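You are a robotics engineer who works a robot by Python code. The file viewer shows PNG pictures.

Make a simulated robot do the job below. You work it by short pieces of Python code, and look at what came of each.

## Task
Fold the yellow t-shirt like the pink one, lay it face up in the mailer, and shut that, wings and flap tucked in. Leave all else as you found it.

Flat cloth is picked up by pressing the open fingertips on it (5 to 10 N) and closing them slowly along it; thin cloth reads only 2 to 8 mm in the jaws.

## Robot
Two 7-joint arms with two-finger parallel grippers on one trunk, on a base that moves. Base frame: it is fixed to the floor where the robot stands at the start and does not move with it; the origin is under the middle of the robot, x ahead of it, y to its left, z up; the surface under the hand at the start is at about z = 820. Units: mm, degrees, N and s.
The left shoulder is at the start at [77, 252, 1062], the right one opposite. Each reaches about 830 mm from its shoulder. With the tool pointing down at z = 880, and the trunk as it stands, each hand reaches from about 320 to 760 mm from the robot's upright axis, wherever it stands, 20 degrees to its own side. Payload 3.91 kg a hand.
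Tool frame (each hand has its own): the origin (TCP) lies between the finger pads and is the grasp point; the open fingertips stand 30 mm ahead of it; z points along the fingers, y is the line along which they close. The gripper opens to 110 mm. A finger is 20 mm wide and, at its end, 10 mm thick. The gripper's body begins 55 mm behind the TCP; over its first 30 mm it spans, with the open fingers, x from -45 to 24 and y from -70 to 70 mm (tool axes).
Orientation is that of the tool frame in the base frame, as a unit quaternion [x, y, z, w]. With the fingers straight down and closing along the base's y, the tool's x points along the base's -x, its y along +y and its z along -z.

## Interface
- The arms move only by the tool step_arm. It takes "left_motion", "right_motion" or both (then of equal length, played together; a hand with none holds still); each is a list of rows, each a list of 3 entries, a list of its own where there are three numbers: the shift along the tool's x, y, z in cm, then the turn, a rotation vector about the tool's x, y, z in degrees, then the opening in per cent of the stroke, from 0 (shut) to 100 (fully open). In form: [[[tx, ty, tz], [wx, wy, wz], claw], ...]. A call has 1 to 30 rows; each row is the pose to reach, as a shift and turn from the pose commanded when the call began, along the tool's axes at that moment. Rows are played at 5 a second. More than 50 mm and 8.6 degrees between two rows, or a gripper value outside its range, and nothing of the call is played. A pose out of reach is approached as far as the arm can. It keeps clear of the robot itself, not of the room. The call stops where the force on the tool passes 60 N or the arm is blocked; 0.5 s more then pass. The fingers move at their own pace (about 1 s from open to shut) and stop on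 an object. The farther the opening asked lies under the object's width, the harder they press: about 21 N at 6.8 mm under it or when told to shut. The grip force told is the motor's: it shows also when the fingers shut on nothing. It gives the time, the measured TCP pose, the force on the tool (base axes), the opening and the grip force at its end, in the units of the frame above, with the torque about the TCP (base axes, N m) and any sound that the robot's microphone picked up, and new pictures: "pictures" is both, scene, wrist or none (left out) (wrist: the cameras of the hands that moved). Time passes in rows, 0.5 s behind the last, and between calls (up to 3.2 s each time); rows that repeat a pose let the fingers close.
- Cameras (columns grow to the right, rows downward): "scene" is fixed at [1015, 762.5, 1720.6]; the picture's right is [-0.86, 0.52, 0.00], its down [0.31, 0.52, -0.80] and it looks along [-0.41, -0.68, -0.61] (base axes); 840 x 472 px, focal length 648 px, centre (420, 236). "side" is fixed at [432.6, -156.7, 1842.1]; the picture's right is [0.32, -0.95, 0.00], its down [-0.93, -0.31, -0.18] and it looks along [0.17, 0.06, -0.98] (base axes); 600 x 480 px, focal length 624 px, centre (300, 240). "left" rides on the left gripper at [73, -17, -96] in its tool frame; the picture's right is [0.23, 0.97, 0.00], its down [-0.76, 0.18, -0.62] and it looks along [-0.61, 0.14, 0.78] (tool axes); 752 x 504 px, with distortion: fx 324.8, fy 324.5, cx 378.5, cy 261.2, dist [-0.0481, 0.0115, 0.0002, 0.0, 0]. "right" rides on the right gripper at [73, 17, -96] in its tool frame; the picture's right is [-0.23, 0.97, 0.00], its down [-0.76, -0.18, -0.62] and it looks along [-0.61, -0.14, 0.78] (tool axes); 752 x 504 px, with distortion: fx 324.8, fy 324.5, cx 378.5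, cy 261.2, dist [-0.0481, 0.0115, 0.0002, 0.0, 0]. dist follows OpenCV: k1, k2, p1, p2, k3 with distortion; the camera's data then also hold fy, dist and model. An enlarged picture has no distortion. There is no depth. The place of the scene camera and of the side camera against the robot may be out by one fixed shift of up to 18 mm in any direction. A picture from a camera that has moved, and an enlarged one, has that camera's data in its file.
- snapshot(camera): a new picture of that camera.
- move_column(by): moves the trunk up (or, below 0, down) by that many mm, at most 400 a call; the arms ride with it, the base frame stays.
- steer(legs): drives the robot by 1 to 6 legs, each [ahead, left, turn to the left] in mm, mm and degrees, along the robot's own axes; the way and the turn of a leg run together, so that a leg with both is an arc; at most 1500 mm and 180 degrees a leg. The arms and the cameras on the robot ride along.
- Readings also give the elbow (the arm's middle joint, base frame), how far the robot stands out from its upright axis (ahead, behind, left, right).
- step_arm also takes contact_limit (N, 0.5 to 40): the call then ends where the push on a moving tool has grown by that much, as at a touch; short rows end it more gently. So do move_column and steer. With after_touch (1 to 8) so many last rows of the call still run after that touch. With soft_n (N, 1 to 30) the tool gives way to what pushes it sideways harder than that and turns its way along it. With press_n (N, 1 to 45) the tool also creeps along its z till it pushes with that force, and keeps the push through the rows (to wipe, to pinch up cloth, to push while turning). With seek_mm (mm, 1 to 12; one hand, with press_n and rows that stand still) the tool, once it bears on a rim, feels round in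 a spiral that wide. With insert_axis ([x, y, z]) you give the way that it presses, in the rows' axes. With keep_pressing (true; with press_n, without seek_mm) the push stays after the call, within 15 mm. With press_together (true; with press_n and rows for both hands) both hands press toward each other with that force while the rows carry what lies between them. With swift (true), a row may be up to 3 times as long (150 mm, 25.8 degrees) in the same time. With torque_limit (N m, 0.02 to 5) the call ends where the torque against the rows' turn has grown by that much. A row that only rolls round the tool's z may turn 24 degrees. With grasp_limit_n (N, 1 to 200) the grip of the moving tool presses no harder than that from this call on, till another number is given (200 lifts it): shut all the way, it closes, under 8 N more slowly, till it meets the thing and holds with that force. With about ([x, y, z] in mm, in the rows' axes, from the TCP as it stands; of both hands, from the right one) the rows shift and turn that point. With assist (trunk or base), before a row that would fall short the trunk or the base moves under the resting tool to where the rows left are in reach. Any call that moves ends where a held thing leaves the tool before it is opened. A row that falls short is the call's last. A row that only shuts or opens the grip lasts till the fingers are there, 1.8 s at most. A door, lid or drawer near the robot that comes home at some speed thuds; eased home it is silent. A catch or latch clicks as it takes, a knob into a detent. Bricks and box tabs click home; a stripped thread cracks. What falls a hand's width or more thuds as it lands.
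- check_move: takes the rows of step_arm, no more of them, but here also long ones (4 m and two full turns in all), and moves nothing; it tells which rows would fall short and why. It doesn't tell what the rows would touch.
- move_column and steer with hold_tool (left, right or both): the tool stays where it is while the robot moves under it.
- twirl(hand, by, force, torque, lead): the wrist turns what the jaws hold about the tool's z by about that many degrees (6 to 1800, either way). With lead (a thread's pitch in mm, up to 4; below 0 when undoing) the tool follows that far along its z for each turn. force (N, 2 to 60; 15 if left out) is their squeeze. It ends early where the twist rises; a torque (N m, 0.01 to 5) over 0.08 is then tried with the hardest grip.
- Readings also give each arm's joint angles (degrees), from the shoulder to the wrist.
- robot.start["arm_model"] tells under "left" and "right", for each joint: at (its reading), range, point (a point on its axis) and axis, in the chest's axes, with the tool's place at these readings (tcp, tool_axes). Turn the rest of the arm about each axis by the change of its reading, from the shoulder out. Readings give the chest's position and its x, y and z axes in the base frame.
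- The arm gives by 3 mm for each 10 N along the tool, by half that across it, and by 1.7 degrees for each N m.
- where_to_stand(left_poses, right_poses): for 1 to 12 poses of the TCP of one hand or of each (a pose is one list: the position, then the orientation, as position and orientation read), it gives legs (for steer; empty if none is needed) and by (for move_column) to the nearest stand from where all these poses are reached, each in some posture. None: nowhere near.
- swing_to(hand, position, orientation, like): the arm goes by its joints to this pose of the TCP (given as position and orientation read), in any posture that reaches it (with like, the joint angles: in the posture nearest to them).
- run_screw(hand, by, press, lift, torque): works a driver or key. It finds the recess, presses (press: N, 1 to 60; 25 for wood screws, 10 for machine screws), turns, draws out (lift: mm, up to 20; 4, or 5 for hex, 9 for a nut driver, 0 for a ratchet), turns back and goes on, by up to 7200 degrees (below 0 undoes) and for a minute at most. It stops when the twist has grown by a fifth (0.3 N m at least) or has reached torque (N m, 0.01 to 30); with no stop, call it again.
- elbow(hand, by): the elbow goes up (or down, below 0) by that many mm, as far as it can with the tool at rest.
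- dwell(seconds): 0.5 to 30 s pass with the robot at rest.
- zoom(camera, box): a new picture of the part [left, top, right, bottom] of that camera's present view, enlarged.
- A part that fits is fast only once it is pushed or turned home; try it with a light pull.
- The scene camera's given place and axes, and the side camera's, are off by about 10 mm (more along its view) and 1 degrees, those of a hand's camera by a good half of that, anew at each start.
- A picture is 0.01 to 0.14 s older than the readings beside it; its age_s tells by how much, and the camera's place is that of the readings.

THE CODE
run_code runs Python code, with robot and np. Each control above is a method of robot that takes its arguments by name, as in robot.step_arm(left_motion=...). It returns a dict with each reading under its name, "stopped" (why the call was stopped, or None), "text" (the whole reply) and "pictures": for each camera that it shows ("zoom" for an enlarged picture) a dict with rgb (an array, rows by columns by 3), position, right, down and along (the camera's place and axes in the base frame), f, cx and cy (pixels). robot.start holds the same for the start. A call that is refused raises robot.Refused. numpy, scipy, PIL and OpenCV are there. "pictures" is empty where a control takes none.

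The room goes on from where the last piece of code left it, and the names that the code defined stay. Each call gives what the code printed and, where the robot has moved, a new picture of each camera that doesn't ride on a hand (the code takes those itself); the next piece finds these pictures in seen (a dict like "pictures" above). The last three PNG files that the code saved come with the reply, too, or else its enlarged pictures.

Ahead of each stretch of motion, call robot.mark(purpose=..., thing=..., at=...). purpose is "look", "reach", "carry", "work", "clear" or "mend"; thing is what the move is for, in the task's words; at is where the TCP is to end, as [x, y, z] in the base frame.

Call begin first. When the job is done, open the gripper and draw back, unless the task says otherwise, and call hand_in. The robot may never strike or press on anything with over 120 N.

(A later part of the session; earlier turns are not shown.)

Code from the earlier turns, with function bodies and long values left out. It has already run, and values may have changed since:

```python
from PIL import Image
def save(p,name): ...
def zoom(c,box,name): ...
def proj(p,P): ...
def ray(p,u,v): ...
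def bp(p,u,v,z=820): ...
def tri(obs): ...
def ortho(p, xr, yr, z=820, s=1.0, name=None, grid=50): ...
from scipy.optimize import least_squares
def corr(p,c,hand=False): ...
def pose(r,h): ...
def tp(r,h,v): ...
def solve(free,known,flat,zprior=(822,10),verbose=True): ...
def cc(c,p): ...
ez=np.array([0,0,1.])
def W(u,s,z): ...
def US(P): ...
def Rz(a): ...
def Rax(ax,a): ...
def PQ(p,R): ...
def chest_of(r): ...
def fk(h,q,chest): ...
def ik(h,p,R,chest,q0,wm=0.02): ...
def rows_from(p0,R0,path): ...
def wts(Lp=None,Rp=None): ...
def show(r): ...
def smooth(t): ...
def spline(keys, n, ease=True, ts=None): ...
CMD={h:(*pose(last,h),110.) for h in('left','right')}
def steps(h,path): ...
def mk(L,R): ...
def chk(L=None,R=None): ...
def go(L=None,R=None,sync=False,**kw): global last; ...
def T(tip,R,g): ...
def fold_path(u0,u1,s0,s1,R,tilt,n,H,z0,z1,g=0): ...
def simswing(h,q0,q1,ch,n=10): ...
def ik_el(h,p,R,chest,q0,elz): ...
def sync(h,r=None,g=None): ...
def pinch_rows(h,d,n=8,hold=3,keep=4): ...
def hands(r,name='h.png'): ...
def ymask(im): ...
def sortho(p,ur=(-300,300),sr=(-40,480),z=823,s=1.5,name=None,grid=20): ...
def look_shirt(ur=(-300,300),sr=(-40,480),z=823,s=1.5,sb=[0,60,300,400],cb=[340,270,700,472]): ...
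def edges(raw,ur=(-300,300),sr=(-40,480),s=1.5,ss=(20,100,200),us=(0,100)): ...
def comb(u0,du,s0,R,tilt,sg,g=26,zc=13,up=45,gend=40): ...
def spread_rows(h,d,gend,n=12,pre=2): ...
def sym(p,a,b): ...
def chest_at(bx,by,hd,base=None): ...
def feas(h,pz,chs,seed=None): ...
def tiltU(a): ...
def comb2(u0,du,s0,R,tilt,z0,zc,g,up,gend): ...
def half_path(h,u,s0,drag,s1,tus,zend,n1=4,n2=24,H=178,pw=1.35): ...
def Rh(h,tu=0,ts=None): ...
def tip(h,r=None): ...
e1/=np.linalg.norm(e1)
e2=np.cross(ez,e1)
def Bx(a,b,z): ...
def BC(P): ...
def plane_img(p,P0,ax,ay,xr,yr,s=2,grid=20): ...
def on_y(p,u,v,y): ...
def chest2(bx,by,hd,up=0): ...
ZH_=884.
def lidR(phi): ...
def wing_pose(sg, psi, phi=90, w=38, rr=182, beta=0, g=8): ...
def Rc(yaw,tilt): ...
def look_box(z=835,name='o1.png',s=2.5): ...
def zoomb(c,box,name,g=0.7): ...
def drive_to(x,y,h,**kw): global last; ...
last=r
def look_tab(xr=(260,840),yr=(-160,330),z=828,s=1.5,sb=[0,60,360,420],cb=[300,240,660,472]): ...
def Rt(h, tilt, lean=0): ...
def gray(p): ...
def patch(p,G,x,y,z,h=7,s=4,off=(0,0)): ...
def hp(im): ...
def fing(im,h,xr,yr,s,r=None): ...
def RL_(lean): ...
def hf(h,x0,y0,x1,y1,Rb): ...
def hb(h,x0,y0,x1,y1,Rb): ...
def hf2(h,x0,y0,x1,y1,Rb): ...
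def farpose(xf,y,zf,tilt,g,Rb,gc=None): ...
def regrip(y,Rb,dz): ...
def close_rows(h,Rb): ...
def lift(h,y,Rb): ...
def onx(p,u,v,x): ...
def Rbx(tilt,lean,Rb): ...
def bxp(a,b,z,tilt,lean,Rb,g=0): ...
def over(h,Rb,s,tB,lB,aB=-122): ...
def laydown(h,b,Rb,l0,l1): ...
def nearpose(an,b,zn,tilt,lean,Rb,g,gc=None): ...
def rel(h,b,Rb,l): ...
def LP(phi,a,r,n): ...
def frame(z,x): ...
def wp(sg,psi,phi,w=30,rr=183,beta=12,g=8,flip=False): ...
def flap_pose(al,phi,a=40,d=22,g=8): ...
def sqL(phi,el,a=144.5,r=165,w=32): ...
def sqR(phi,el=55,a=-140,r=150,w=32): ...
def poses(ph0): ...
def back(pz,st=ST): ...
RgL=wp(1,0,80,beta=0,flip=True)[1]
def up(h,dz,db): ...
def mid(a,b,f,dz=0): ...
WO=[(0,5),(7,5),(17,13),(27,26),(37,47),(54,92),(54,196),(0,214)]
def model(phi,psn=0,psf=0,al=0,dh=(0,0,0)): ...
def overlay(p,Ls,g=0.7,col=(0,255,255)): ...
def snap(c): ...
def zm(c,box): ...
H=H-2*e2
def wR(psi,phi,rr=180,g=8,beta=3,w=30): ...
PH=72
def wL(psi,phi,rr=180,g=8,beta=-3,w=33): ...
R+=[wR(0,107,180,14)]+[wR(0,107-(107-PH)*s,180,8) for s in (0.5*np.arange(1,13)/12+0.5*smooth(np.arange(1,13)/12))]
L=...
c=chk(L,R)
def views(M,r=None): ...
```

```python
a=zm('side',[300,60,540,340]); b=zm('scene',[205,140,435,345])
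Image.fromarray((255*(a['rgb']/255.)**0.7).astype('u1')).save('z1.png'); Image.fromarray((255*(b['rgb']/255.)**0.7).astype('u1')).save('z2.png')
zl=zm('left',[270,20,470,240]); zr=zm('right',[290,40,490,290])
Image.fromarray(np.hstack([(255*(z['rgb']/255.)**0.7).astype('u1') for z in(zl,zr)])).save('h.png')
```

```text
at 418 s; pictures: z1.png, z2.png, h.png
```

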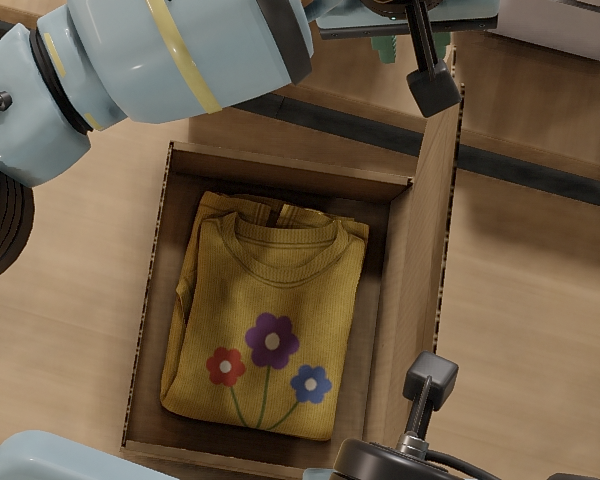

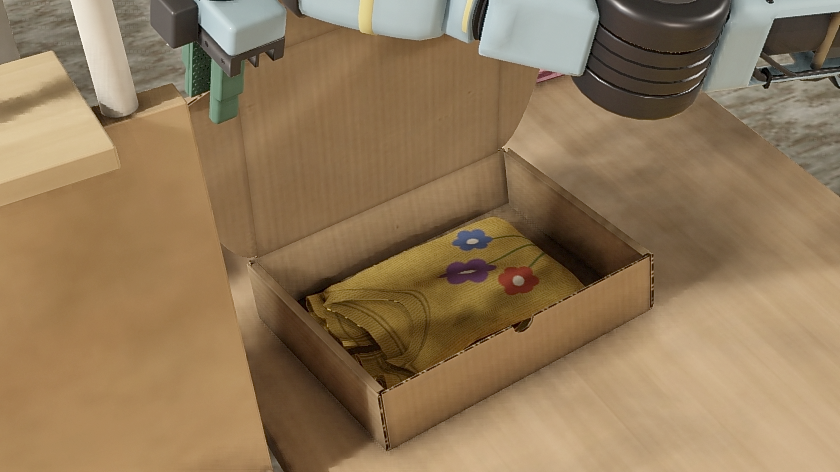

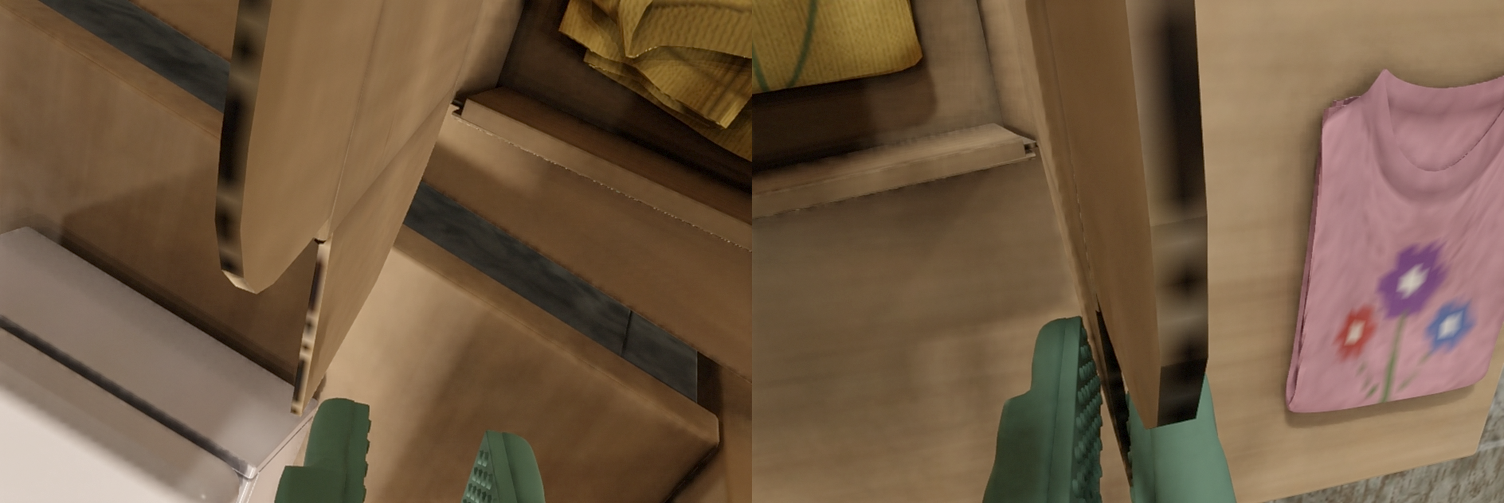

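```python
TH0=13.9
def setbox(hx,hy,th):
    global H,e1,e2,TH
    H=np.array([hx,hy,0.]); TH=th; e1=np.array([np.cos(np.radians(th)),np.sin(np.radians(th)),0]); e2=np.array([-e1[1],e1[0],0])
print(H,e1)
def fitbox(obs,x0,free):
    # obs: (pic,u,v,fn) ; fn(par)->point ; par: hx,hy,th,phi,psn,psf,al
    names=['hx','hy','th','phi','psn','psf','al']; P=dict(zip(names,x0))
    def res(x):
        P.update(zip(free,x)); setbox(P['hx'],P['hy'],P['th']); o=[]
        for p,u,v,fn in obs:
            X=fn(P); d=ray(p,u,v); w=X-p['position']; o+=list(w-d*(w@d))
        return np.array(o)
    s=least_squares(res,[P[k] for k in free]); rr=res(s.x).reshape(-1,3)
    print({k:round(float(v),1) for k,v in P.items()},np.linalg.norm(rr,axis=1).round(1)); return dict(P)
bxf=lambda a_,b_,z=884:(lambda P:Bx(a_,b_,z))
wgf=lambda sg,w,r_:(lambda P:LP(P['phi'],sg*(133+w*np.cos(np.radians(P['psf' if sg>0 else 'psn']))),r_,w*np.sin(np.radians(P['psf' if sg>0 else 'psn']))))
flf=lambda a_,d:(lambda P:LP(P['phi'],a_,221+d*np.cos(np.radians(P['al'])),d*np.sin(np.radians(P['al']))))
obs=[(a,169,141,bxf(145,226)),(b,378,392,bxf(145,226)),(a,121,448,bxf(-145,226)),(b,652,254,bxf(-145,226)),(b,249,263,bxf(145,2)),(zl,452,109,bxf(145,2)),(a,413,179,bxf(145,2)),(b,508,149,bxf(-145,2)),(zr,285,152,bxf(-145,2)),
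     (zl,297,412,wgf(1,54,196)),(zl,321,241,wgf(1,0,214)),(b,389,450,bxf(145,226,820)),(b,653,307,bxf(-145,226,820))]
BX=fitbox(obs,[660,-370,8,75,0,0,0],['hx','hy','th','phi','psf'])
def LC(P,phi): return lidR(phi).inv().apply(np.array(P)-Bx(0,0,ZH_))@np.stack([e1,ez,e2],1)
print('right tip',LC(tp(last,'right',[0,0,30]),BX['phi']).round(1),'left tip',LC(tp(last,'left',[0,0,30]),BX['phi']).round(1))
_=views(model(BX['phi'],0,BX['psf']))
```

```text
[ 660.35402444 -376.34658887    0.        ] [0.97078847 0.23993698 0.        ]
{'hx': 649.2, 'hy': -359.5, 'th': 9.0, 'phi': 81.5, 'psn': 0.0, 'psf': 0.7, 'al': 0.0} [2.5 3.5 2.9 0.4 2.  1.3 1.8 1.3 3.9 1.5 2.8 2.2 0.8]
right tip [-160.4  172.7   -2.3] left tip [169.1 219.8  32. ]
at 418 s; pictures: h.png, z1.png
```

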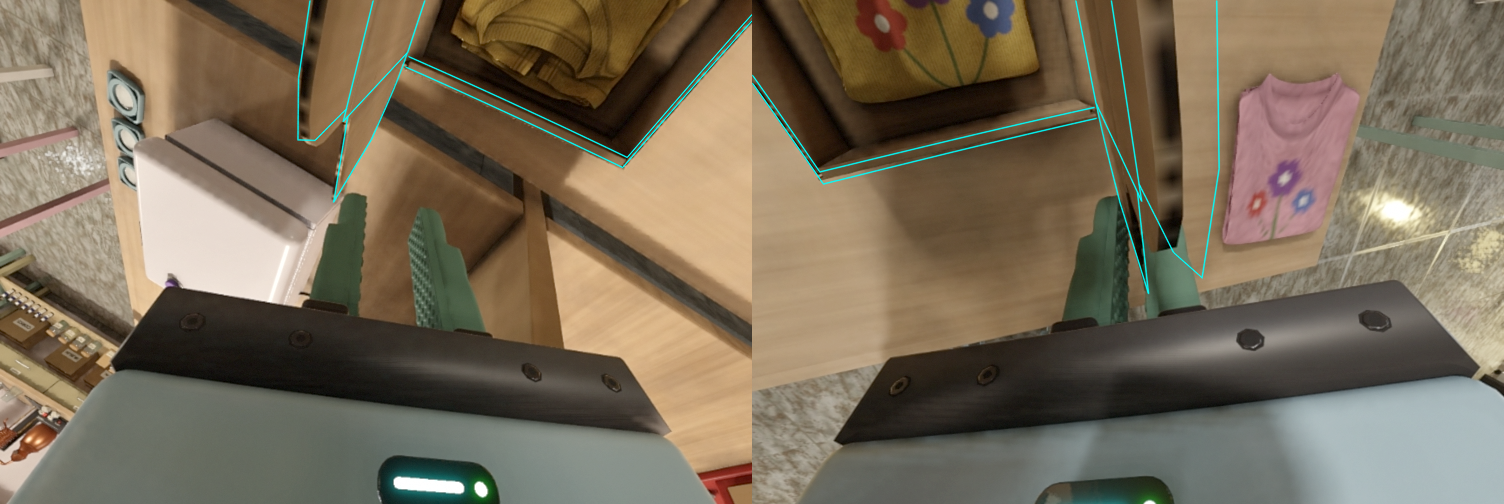

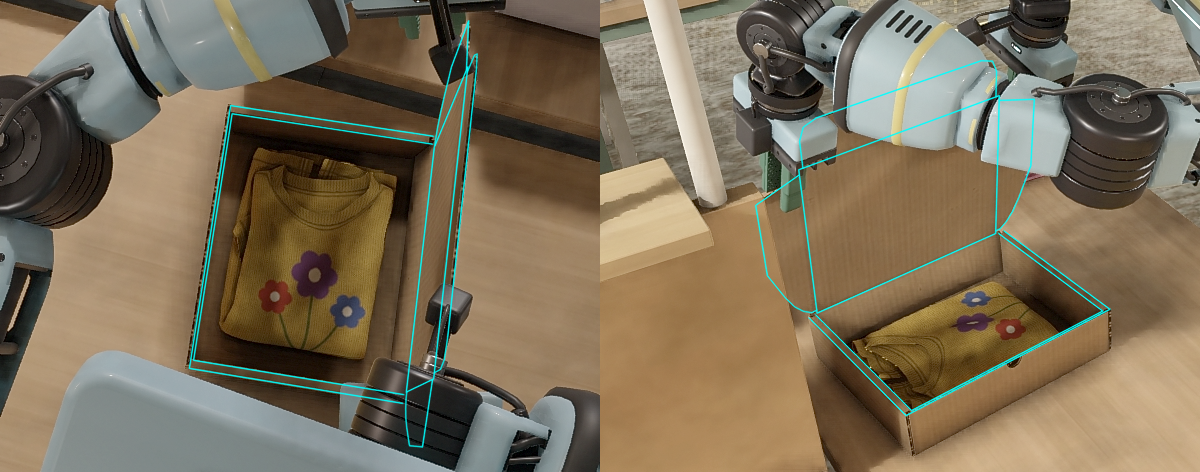

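```python
def tiltn(pz,deg):   # lean the hand toward the lid's front about the fingertips
    tip=pz[0]+pz[1].apply([0,0,30]); return T(tip,Rax(e1,-deg)*pz[1],pz[2])
PL,PR=81.5,82.0
R=spline([CMD['right'],wR(0,PR,174,9,beta=3,w=28)],6); R+=[R[-1]]*6
L=spline([CMD['left'],tiltn(wL(0,PL,220,24,beta=-6,w=34),7)],6)
L+=spline([L[-1],tiltn(wL(0,PL,178,20,beta=-5,w=33),3)],5)+[tiltn(wL(0,PL,178,10,beta=-5,w=33),2)]
print(steps('left',L),steps('right',R))
chk(L+[wL(20,PL,178,6,0,32),wL(60,PL,178,6,9,32),wL(90,PL,178,6,14,32),wL(108,PL,178,6,17,32)],R+[wR(20,PR,174,6,5,28),wR(60,PR,174,6,11,28),wR(90,PR,174,6,16,28),wR(108,PR,174,6,19,28)])
c=chk(L[:6],R[:6])
if 'every row' in c['text']:
    robot.mark(purpose='reach',thing='mailer (far wing)',at=list(map(float,L[-1][0].round())))
    r=go(L[:6],R[:6]); _=views(model(PL))
```

```text
(np.float64(10.371975683086902), np.float64(1.1338752119626063)) (np.float64(0.9430212747477186), np.float64(2.2701805467035805))
CHK every row is in reach
CHK every row is in reach
left [ 803.4 -266.  1125.6] [-0.114  0.981 -0.147  0.047] F [-0.5, -0.5, -0.1] T [-0.02, -0.02, -0.02] w 23.3 g 0.0 q [122.  15. -77.  50.  92. -90.  62.] el [ 561.  -17. 1219.]
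right [ 482.6 -352.6 1083.8] [0.983 0.115 0.042 0.136] F [0.3, -1.0, 0.0] T [0.08, -0.02, -0.05] w 8.2 g 2.7 q [ 135.   14.  -92.  114.  103.  -99. -107.] el [ 417. -607. 1284.]
t 419.1 stopped stopped in row 3 (right hand): the held thing left the tool; the commanded pose is now the measured one base [124.8, -238.9, -12.3] chest [159.5, -241.6, 1173.3] [0.8924, -0.1943, -0.4072] trunk [-425.0, 89.0] out [708.0, 280.0, 384.0, 360.0]
  | left joints allow a turn about the tool's z of: [230.0, -110.0] / right joints allow a turn about the tool's z of: [240.0, -60.0] / stopped in row 3 (right hand): the held thing left the tool; the commanded pose is now the measured one
  err left [-1.4 28.  -4.7] 4.3
  err right [-1.6  4.2 -2.2] 9.0
at 419 s; pictures: scene, side, h.png, z1.png
```

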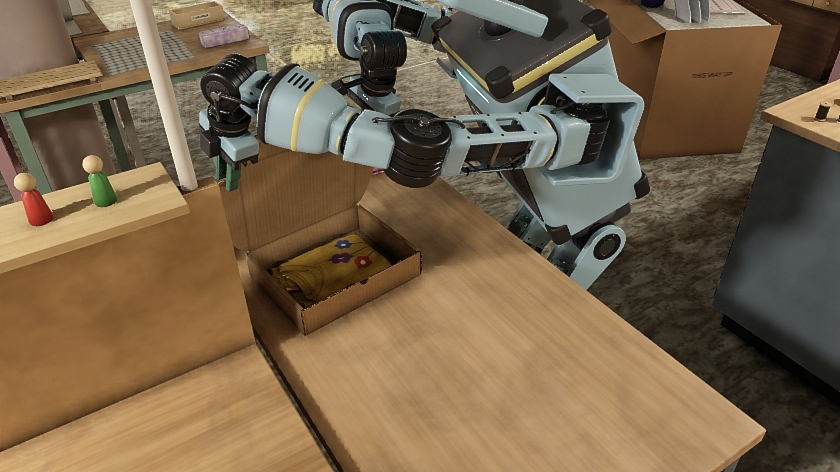

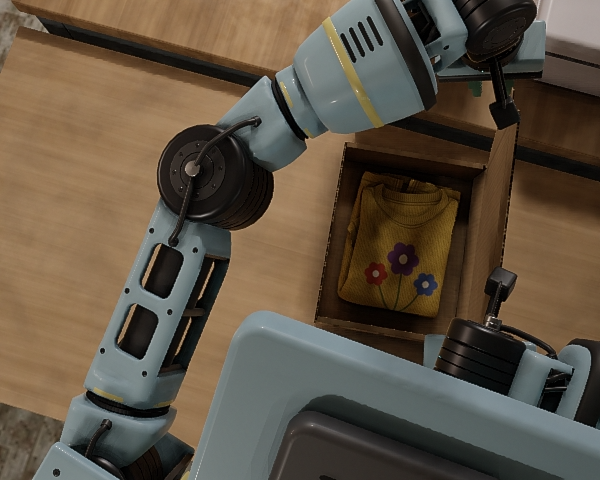

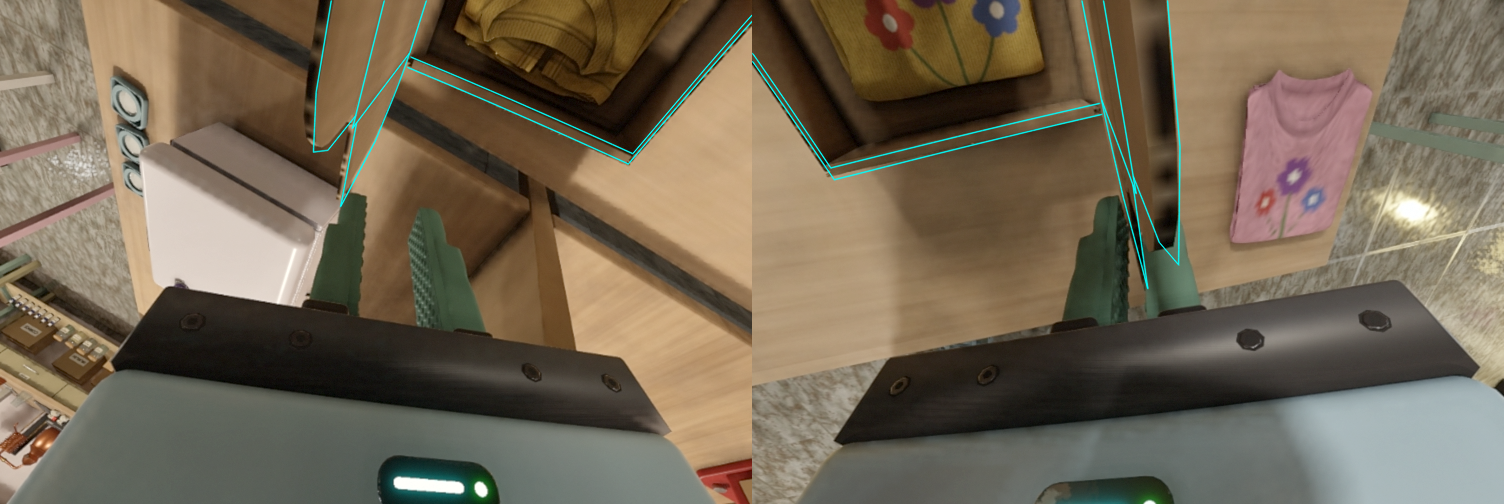

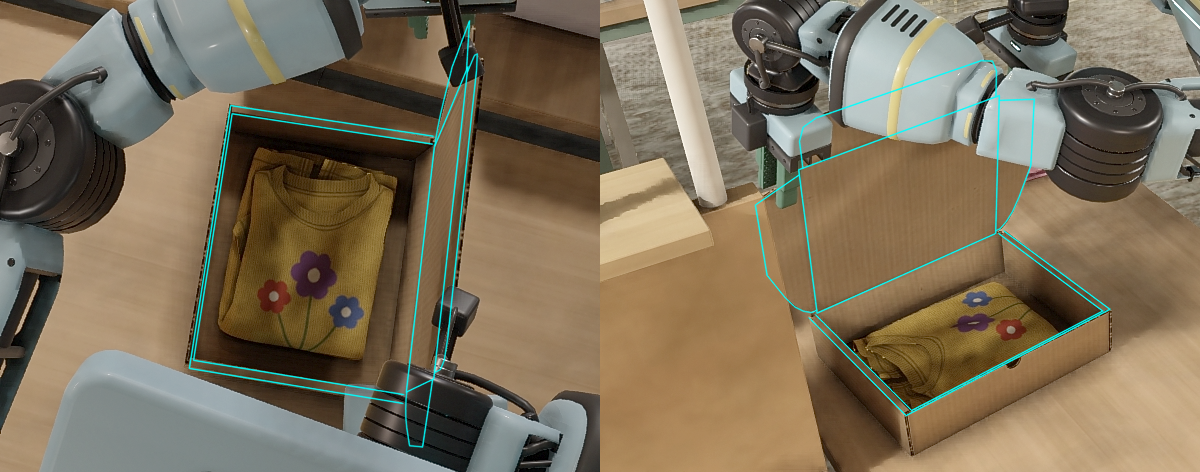

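```python
PL,PR=82.5,82.3
R=spline([CMD['right'],wR(0,PR,174,9,beta=3,w=28)],6)
L=spline([CMD['left'],tiltn(wL(0,PL,220,24,beta=-6,w=34),7)],6)
c=chk(L,R)
if 'every row' in c['text']:
    robot.mark(purpose='reach',thing='mailer (far wing)',at=list(map(float,L[-1][0].round())))
    r=go(L,R); _=views(model(PL))
```

```text
CHK every row is in reach
left [ 803.8 -301.7 1132.5] [-0.085  0.987 -0.124  0.062] F [-0.2, -0.9, 0.0] T [0.01, 0.03, -0.04] w 23.3 g 0.0 q [124.   7. -78.  41.  90. -91.  57.] el [ 553.  -60. 1231.]
right [ 486.3 -359.2 1086.7] [0.994 0.08  0.032 0.063] F [-0.4, -0.4, 0.1] T [0.01, 0.0, 0.0] w 9.1 g 0.3 q [ 133.   19.  -89.  115.  104.  -96. -106.] el [ 406. -637. 1269.]
t 420.8 stopped None base [124.8, -239.1, -12.3] chest [159.4, -243.2, 1172.2] [0.8925, -0.194, -0.4072] trunk [-425.0, 89.0] out [716.0, 280.0, 336.0, 387.0]
  | left joints allow a turn about the tool's z of: [230.0, -110.0] / right joints allow a turn about the tool's z of: [260.0, -60.0]
  err left [-1.6 -3.4  1.5] 0.3
  err right [ 1.9 -1.4  0.6] 0.2
at 421 s; pictures: scene, side, h.png, z1.png
```

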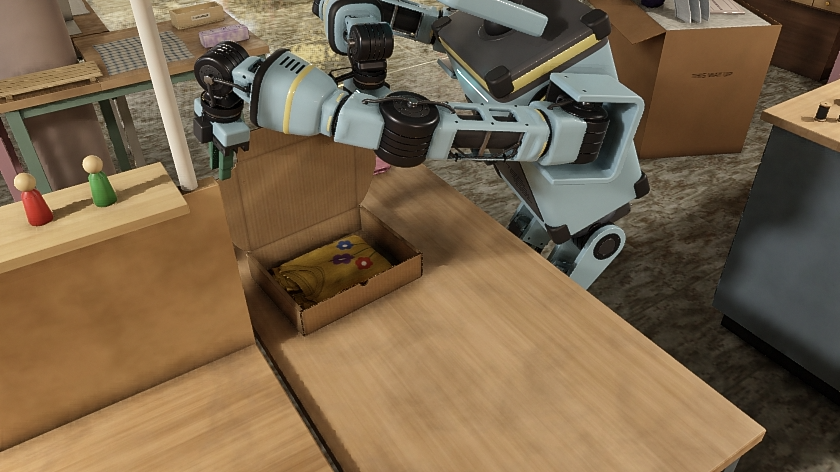

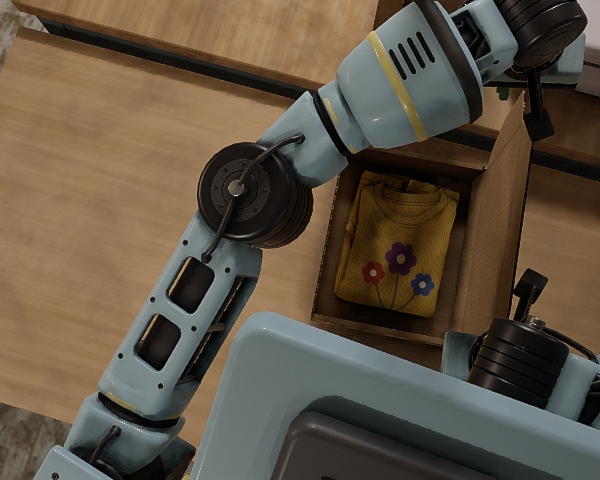

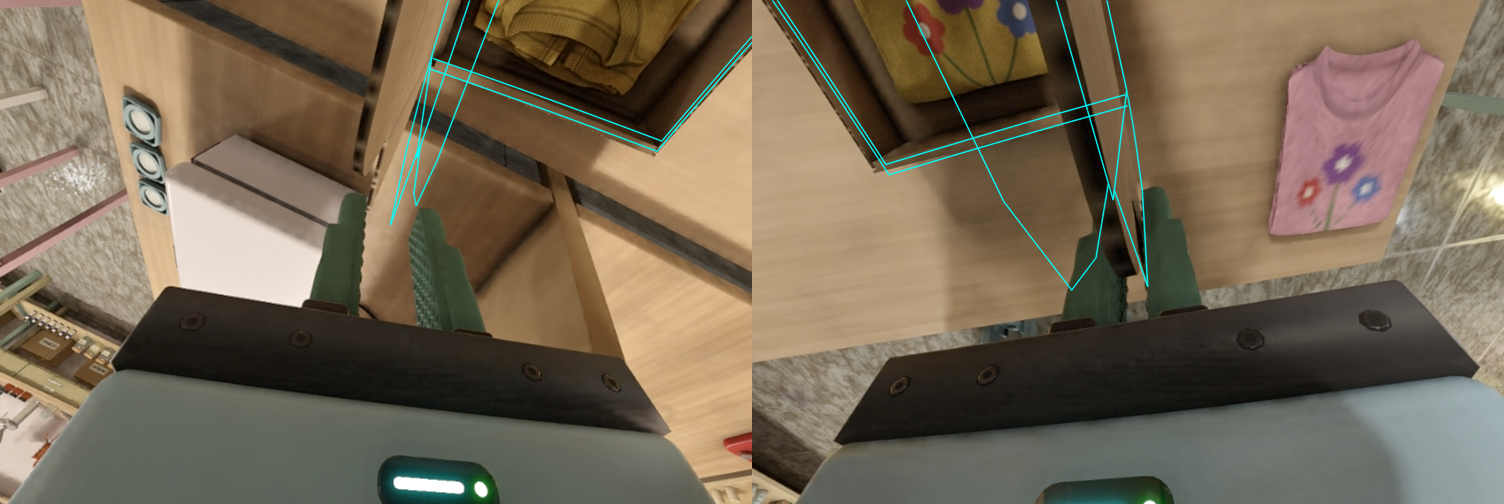

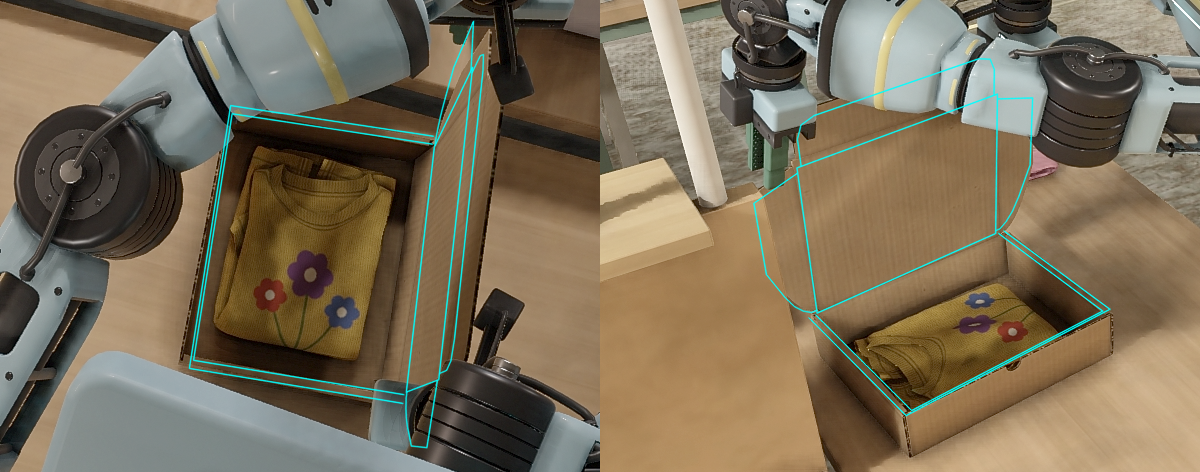

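```python
def four(ab=[290,60,560,340],bb=[205,140,435,345],lb=[300,20,500,240],rb=[290,40,490,290]):
    g=lambda z:(255*(z['rgb']/255.)**0.7).astype('u1')
    a=zm('side',ab); b=zm('scene',bb); zl=zm('left',lb); zr=zm('right',rb)
    Image.fromarray(g(a)).save('z1.png'); Image.fromarray(g(b)).save('z2.png'); Image.fromarray(np.hstack([g(zl),g(zr)])).save('h.png'); return a,b,zl,zr
a,b,zl,zr=four()
```

```text
at 421 s; pictures: z1.png, z2.png, h.png
```

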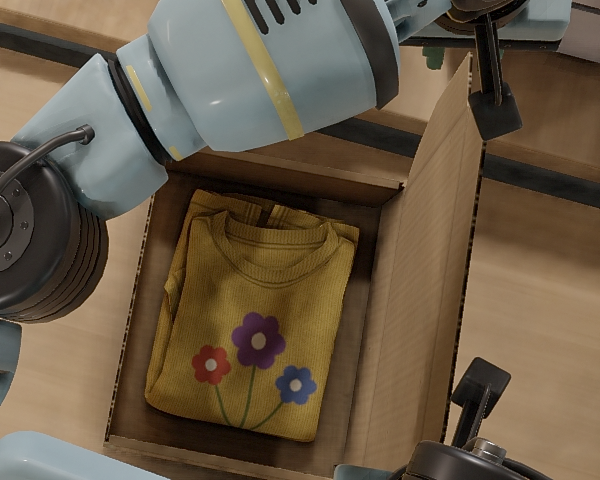

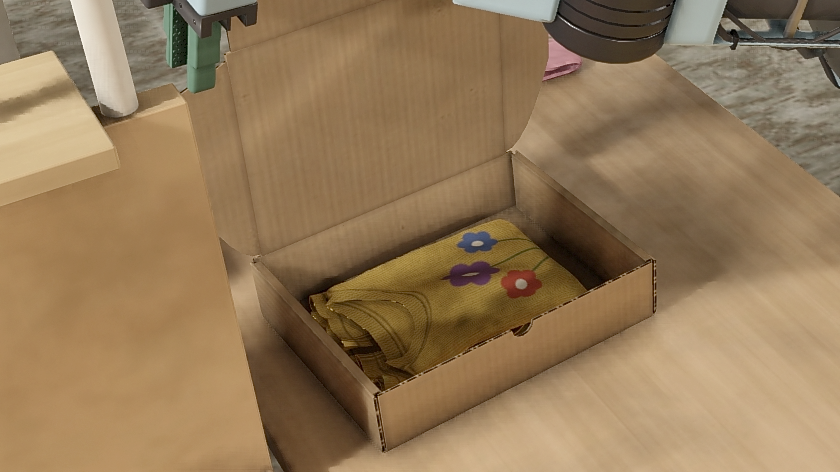

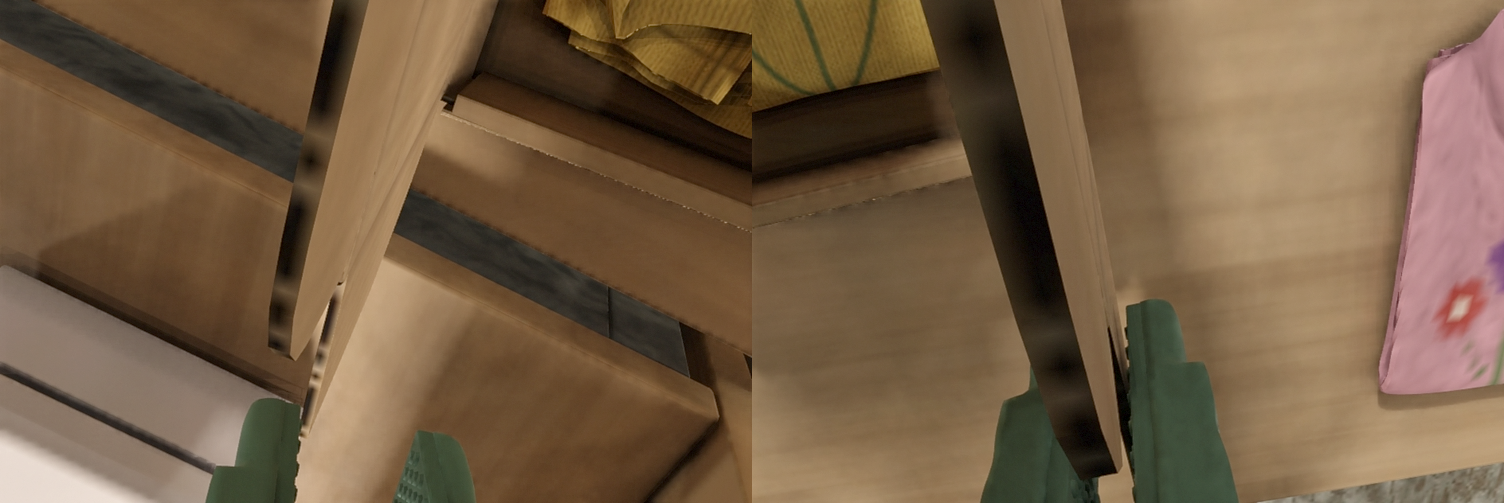

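```python
obs=[(b,374,394,bxf(145,226)),(a,104,443,bxf(-145,226)),(b,655,259,bxf(-145,226)),(b,253,261,bxf(145,2)),(zl,442,109,bxf(145,2)),(a,403,183,bxf(145,2)),(b,515,150,bxf(-145,2)),
     (zl,302,438,wgf(1,54,196)),(zl,341,284,wgf(1,0,214)),(a,471,54,wgf(1,54,196)),(b,224,63,wgf(1,0,214)),(b,385,452,bxf(145,226,820)),(b,656,312,bxf(-145,226,820)),(zr,357,326,wgf(-1,0,214))]
BX=fitbox(obs,[650,-360,8,85,0,0,0],['hx','hy','th','phi','psf'])
print('right tip',LC(tp(last,'right',[0,0,30]),BX['phi']).round(1),'left tip',LC(tp(last,'left',[0,0,30]),BX['phi']).round(1))
```

```text
{'hx': 644.7, 'hy': -356.3, 'th': 7.2, 'phi': 86.1, 'psn': 0.0, 'psf': -1.3, 'al': 0.0} [2.9 2.6 0.3 2.2 1.5 1.6 1.8 1.1 3.8 4.  3.7 1.6 1.2 1. ]
right tip [-155.8  173.5    1.1] left tip [168.1 221.   11.8]
at 421 s; pictures: none, as the robot has not moved
```

```python
PL,PR=86.1,85.8
L=spline([CMD['left'],tiltn(wL(0,PL,214,24,beta=-6,w=34),10)],3)
L+=spline([L[-1],tiltn(wL(0,PL,177,20,beta=-5,w=33),5)],4)+[tiltn(wL(0,PL,177,11,beta=-5,w=33),4)]
R=spline([CMD['right'],wR(0,PR,174,9,beta=3,w=26)],8)
print(steps('left',L),steps('right',R))
chk(L+[wL(20,PL,177,6,-2,32),wL(60,PL,177,6,9,32),wL(90,PL,177,6,14,32),wL(108,PL,177,6,17,32)],R+[wR(20,PR,174,6,5,28),wR(60,PR,174,6,11,28),wR(90,PR,174,6,16,28),wR(108,PR,174,6,19,28)])
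c=chk(L,R)
if 'every row' in c['text']:
    robot.mark(purpose='reach',thing='mailer (far wing)',at=list(map(float,L[-1][0].round())))
    r=go(L,R); _=views(model(PL))
```

```text
(np.float64(10.896476709744588), np.float64(1.5137529411412776)) (np.float64(0.6163015660170749), np.float64(0.607645647220838))
CHK left hand would fall short: row 9, 10 (row 9: the arm is stretched; short by 3.0 mm and 10.0 degrees; another posture of the arm reaches the last pose; with assist the robot looks for a place from which the rows are in reach)
CHK every row is in reach
left [ 806.  -319.8 1089.5] [-0.067  0.995 -0.064  0.048] F [0.1, -0.8, 0.0] T [-0.02, -0.02, 0.03] w 11.2 g 0.4 q [122.  -3. -80.  26.  86. -92.  49.] el [ 538. -119. 1218.]
right [ 484.1 -362.3 1088.5] [0.997 0.061 0.03  0.032] F [0.5, 0.0, -0.3] T [-0.02, 0.01, 0.02] w 8.8 g 0.1 q [ 132.   22.  -88.  116.  105.  -94. -105.] el [ 403. -648. 1264.]
t 422.8 stopped None base [124.8, -239.1, -12.3] chest [159.4, -243.4, 1172.2] [0.8925, -0.194, -0.4072] trunk [-425.0, 89.0] out [725.0, 280.0, 310.0, 404.0]
  | left joints allow a turn about the tool's z of: [220.0, -120.0] / right joints allow a turn about the tool's z of: [280.0, -70.0]
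  err left [ 1.2  0.2 -0.7] 0.3
  err right [ 0.6 -0.8  1.1] 0.5
at 423 s; pictures: scene, side, h.png, z1.png
```

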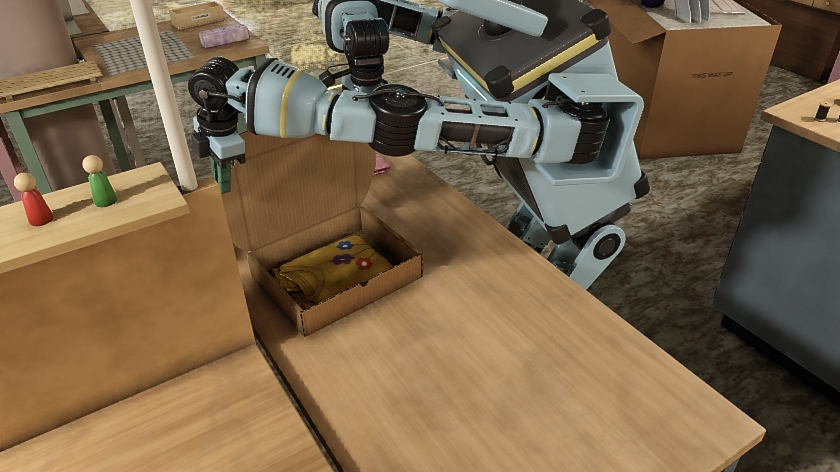

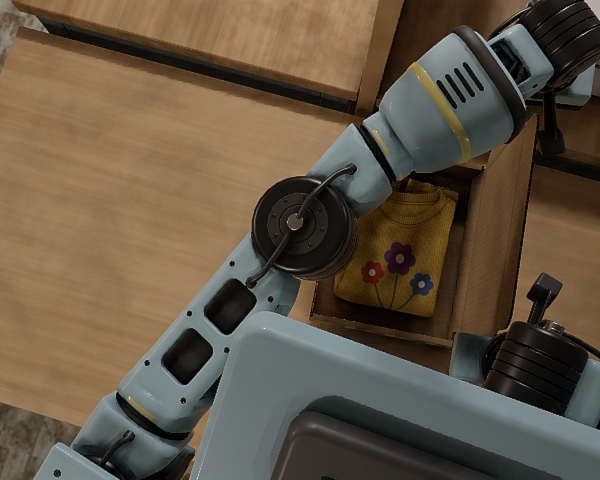

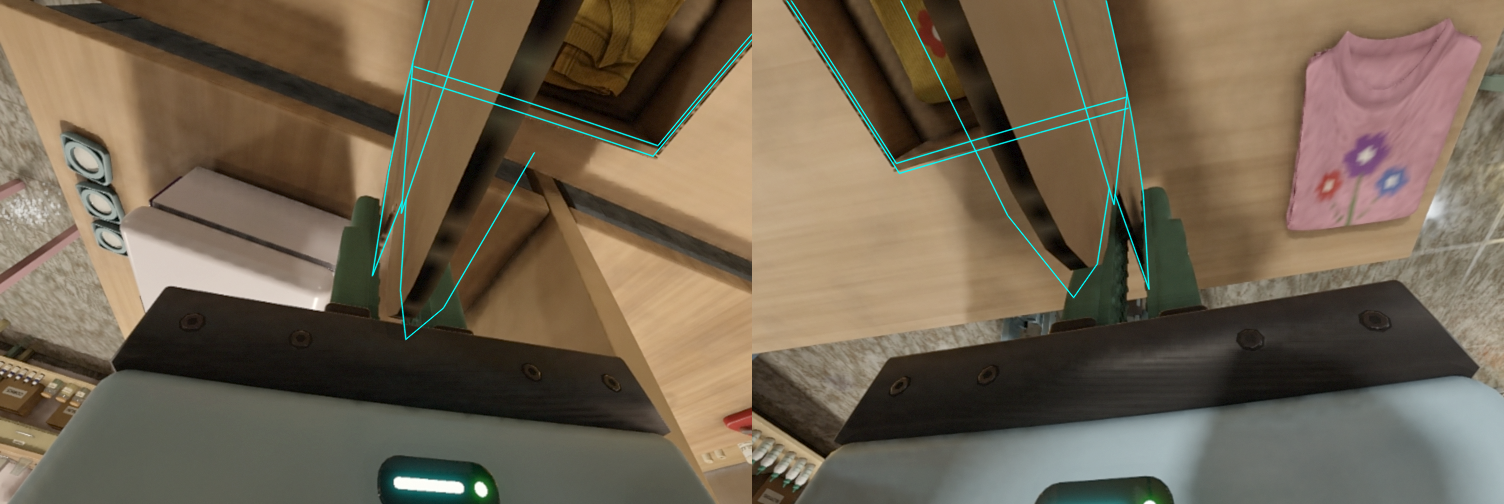

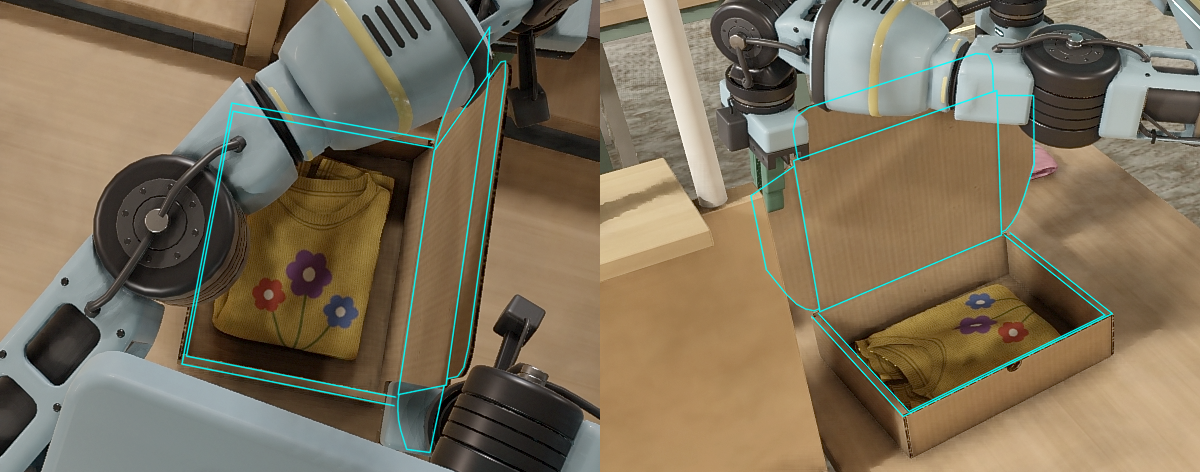

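```python
print(WO,ZH_,H,TH,PL,PR)
print(last['text'])
M=model(86,0,0,0)
pl,pr,a,b=views(M)
```

```text
[(0, 5), (7, 5), (17, 13), (27, 26), (37, 47), (54, 92), (54, 196), (0, 214)] 884.0 [ 644.70519199 -356.34597942    0.        ] 7.151594575434346 86.1 85.8
time_s: 422.8
left_position: [806.0, -319.8, 1089.5]
left_orientation: [-0.067, 0.995, -0.064, 0.048]
left_force: [0.1, -0.8, 0.0]
left_torque: [-0.02, -0.02, 0.03]
left_width: 11.2
left_gripper_force: 0.4
left_joint angles: [122.5, -3.4, -80.2, 25.5, 86.5, -92.4, 49.2]
left_elbow: [538.2, -119.0, 1218.3]
right_position: [484.1, -362.3, 1088.5]
right_orientation: [0.997, 0.061, 0.03, 0.032]
right_force: [0.5, 0.0, -0.3]
right_torque: [-0.02, 0.01, 0.02]
right_width: 8.8
right_gripper_force: 0.1
right_joint angles: [131.9, 21.7, -87.7, 115.7, 104.8, -93.8, -104.9]
right_elbow: [403.4, -648.2, 1264.5]
left joints allow a turn about the tool's z of: [220.0, -120.0]
right joints allow a turn about the tool's z of: [280.0, -70.0]
trunk travel left (down, up): [-425.0, 89.0]
robot x, y, heading: [124.8, -239.1, -12.3]
stands out: [725.0, 280.0, 310.0, 404.0]
chest position: [159.4, -243.4, 1172.2]
chest axes: [[0.8925, -0.194, -0.4072], [0.2125, 0.9772, 0.0003], [0.3979, -0.0868, 0.9133]]
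at 423 s; pictures: h.png, z1.png
```

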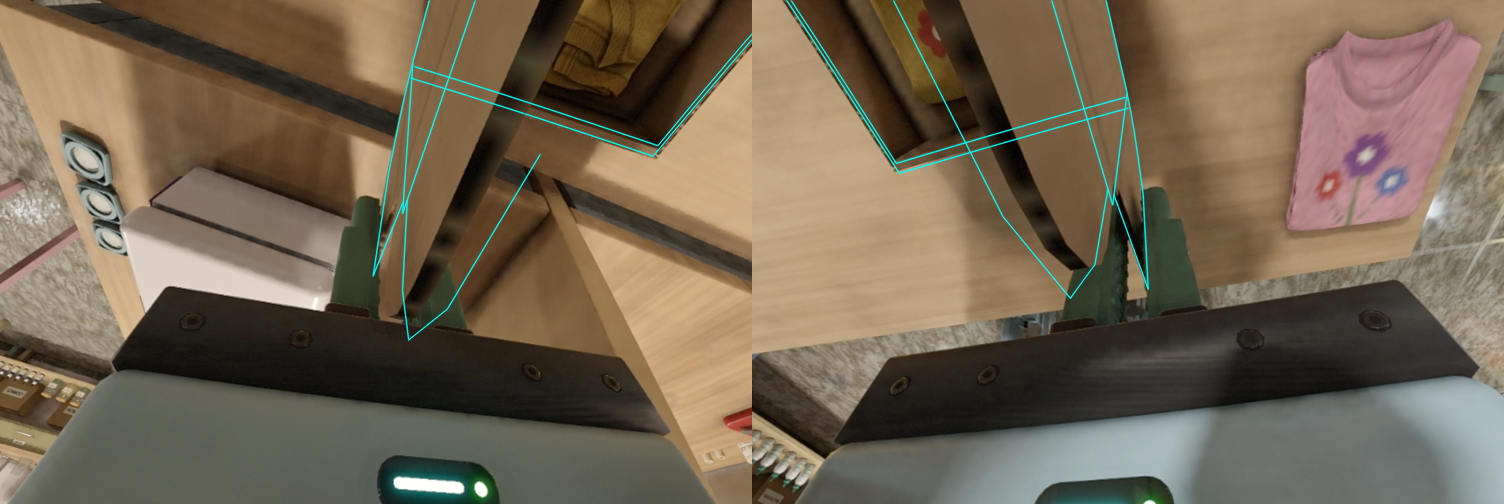

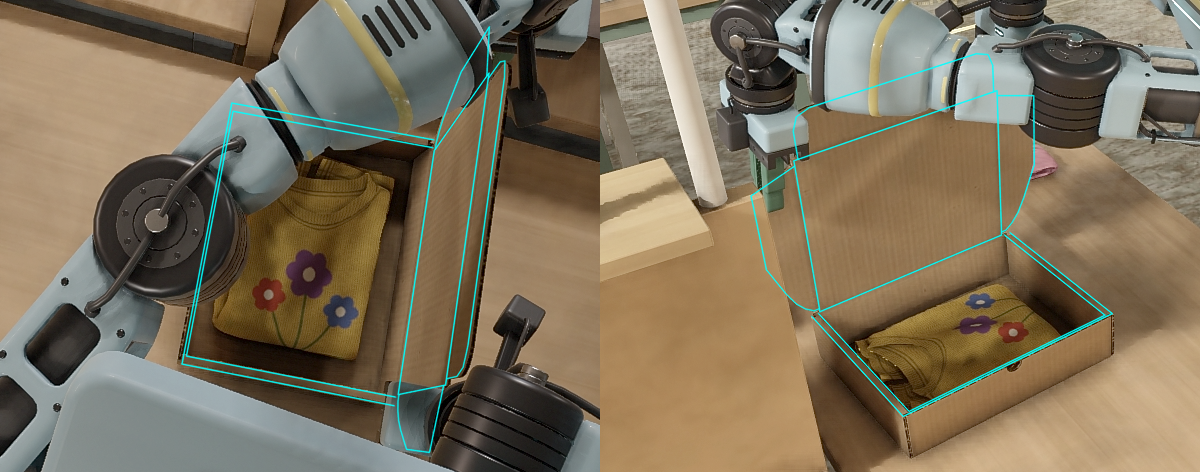

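```python
p=snap('scene'); Image.fromarray(p['rgb']).save('z1.png'); p=snap('side'); Image.fromarray(p['rgb']).save('z2.png')
def Lc(ps,phi=86.1,g=7):
    be=np.interp(ps,[0,30,60,90,108],[-5,-4,4,13,17]); ti=np.interp(ps,[0,30,60,90],[4,3,1,0])
    return tiltn(wL(ps,phi,177,g,be,33),ti)
def Rc(ps,phi=85.8,g=7):
    be=np.interp(ps,[0,20,60,90,108],[3,5,11,16,19])
    return wR(ps,phi,174,g,be,27)
pss=np.linspace(0,105,22)[1:]
L=[Lc(p) for p in pss]; Rr=[Rc(p) for p in pss]
print(steps('left',L),steps('right',Rr))
chk(L,Rr)
```

```text
(np.float64(3.6372160034604395), np.float64(5.180027562553003)) (np.float64(3.197650046540488), np.float64(5.0689252982138395))
CHK every row is in reach
at 423 s; pictures: scene, side, z1.png, z2.png
```

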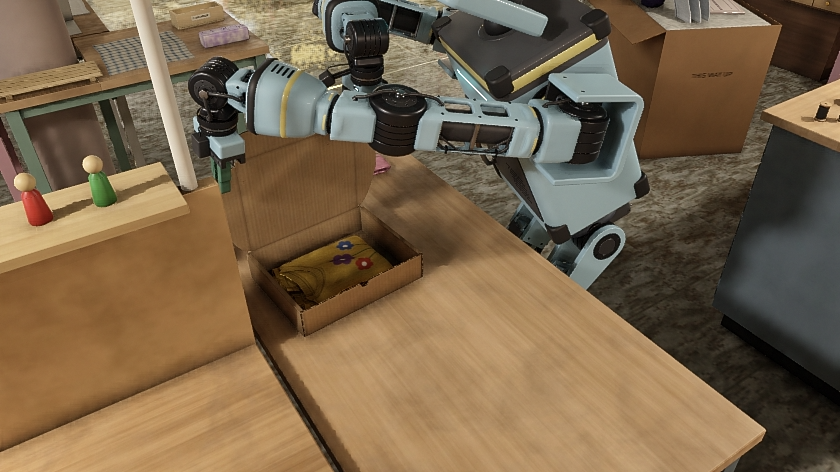

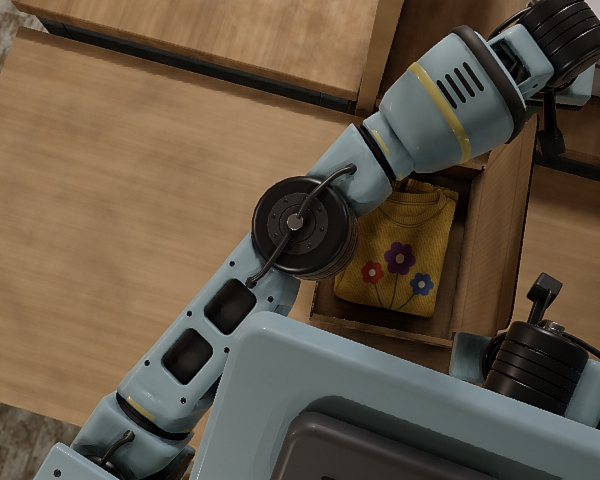

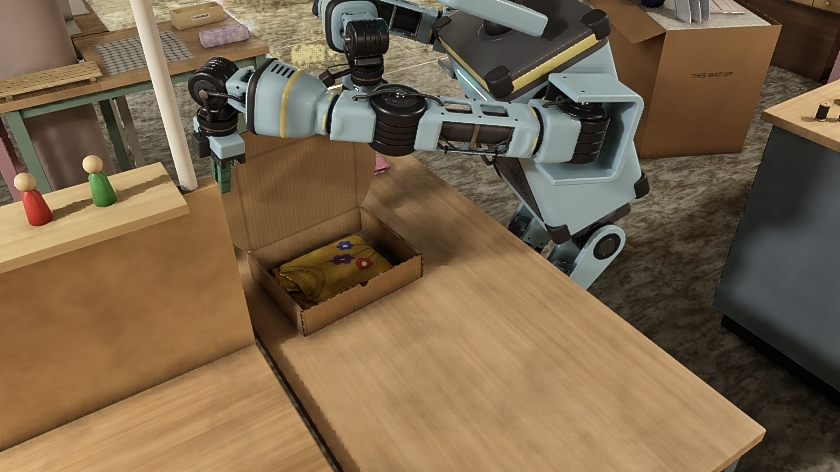

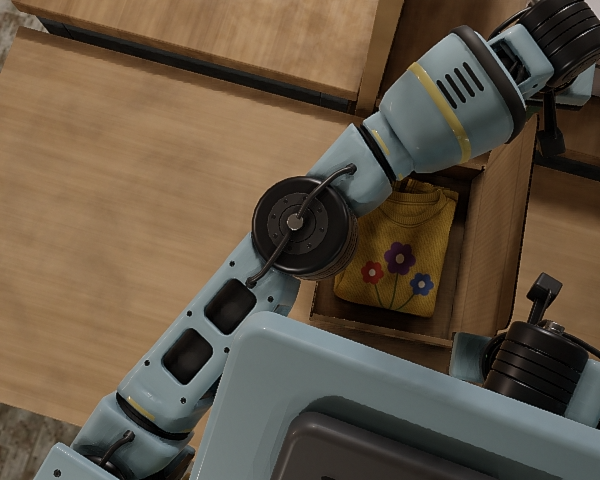

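```python
n=17; t=np.arange(1,n+1)/n; t=0.6*t+0.4*smooth(t); pss=98*t
L=[Lc(p,g=float(np.interp(p,[0,10],[11,7]))) for p in pss]; Rr=[Rc(p,g=float(np.interp(p,[0,10],[9,7]))) for p in pss]
print(steps('left',L),steps('right',Rr))
c=chk(L,Rr)
if 'every row' in c['text']:
    robot.mark(purpose='work',thing='wings of the mailer',at=[float(x) for x in L[-1][0]])
    r=go(L,Rr)
    M=model(86,88,88,0); pl,pr,a,b=views(M)
```

```text
(np.float64(4.208617201218394), np.float64(7.079711300854789)) (np.float64(3.9181587654363317), np.float64(6.990910287282407))
CHK every row is in reach
left [ 794.1 -296.7 1087.1] [-0.483  0.874 -0.048 -0.026] F [1.1, 0.0, 1.0] T [-0.11, 0.0, -0.04] w 8.7 g 2.6 q [123.   0. -80.  29.  90. -98. 100.] el [ 548. -101. 1213.]
right [ 487.6 -337.9 1085.8] [ 0.924 -0.366  0.096  0.059] F [-1.4, 0.6, 0.5] T [0.09, -0.05, 0.15] w 8.6 g 5.8 q [139.  14. -94. 113. 104. -92. -51.] el [ 410. -604. 1299.]
t 425.3 stopped stopped in row 11 (left hand): the held thing left the tool; the commanded pose is now the measured one base [124.8, -239.2, -12.3] chest [160.1, -244.5, 1168.6] [0.8904, -0.1935, -0.4121] trunk [-424.0, 90.0] out [728.0, 281.0, 309.0, 360.0]
  | left joints allow a turn about the tool's z of: [270.0, -70.0] / right joints allow a turn about the tool's z of: [190.0, -120.0] / stopped in row 11 (left hand): the held thing left the tool; the commanded pose is now the measured one
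  err left [ 29.8 -10.    0.3] 48.7
  err right [-23.8 -15.6   2.3] 48.1
at 425 s; pictures: scene, side, h.png, z1.png
```

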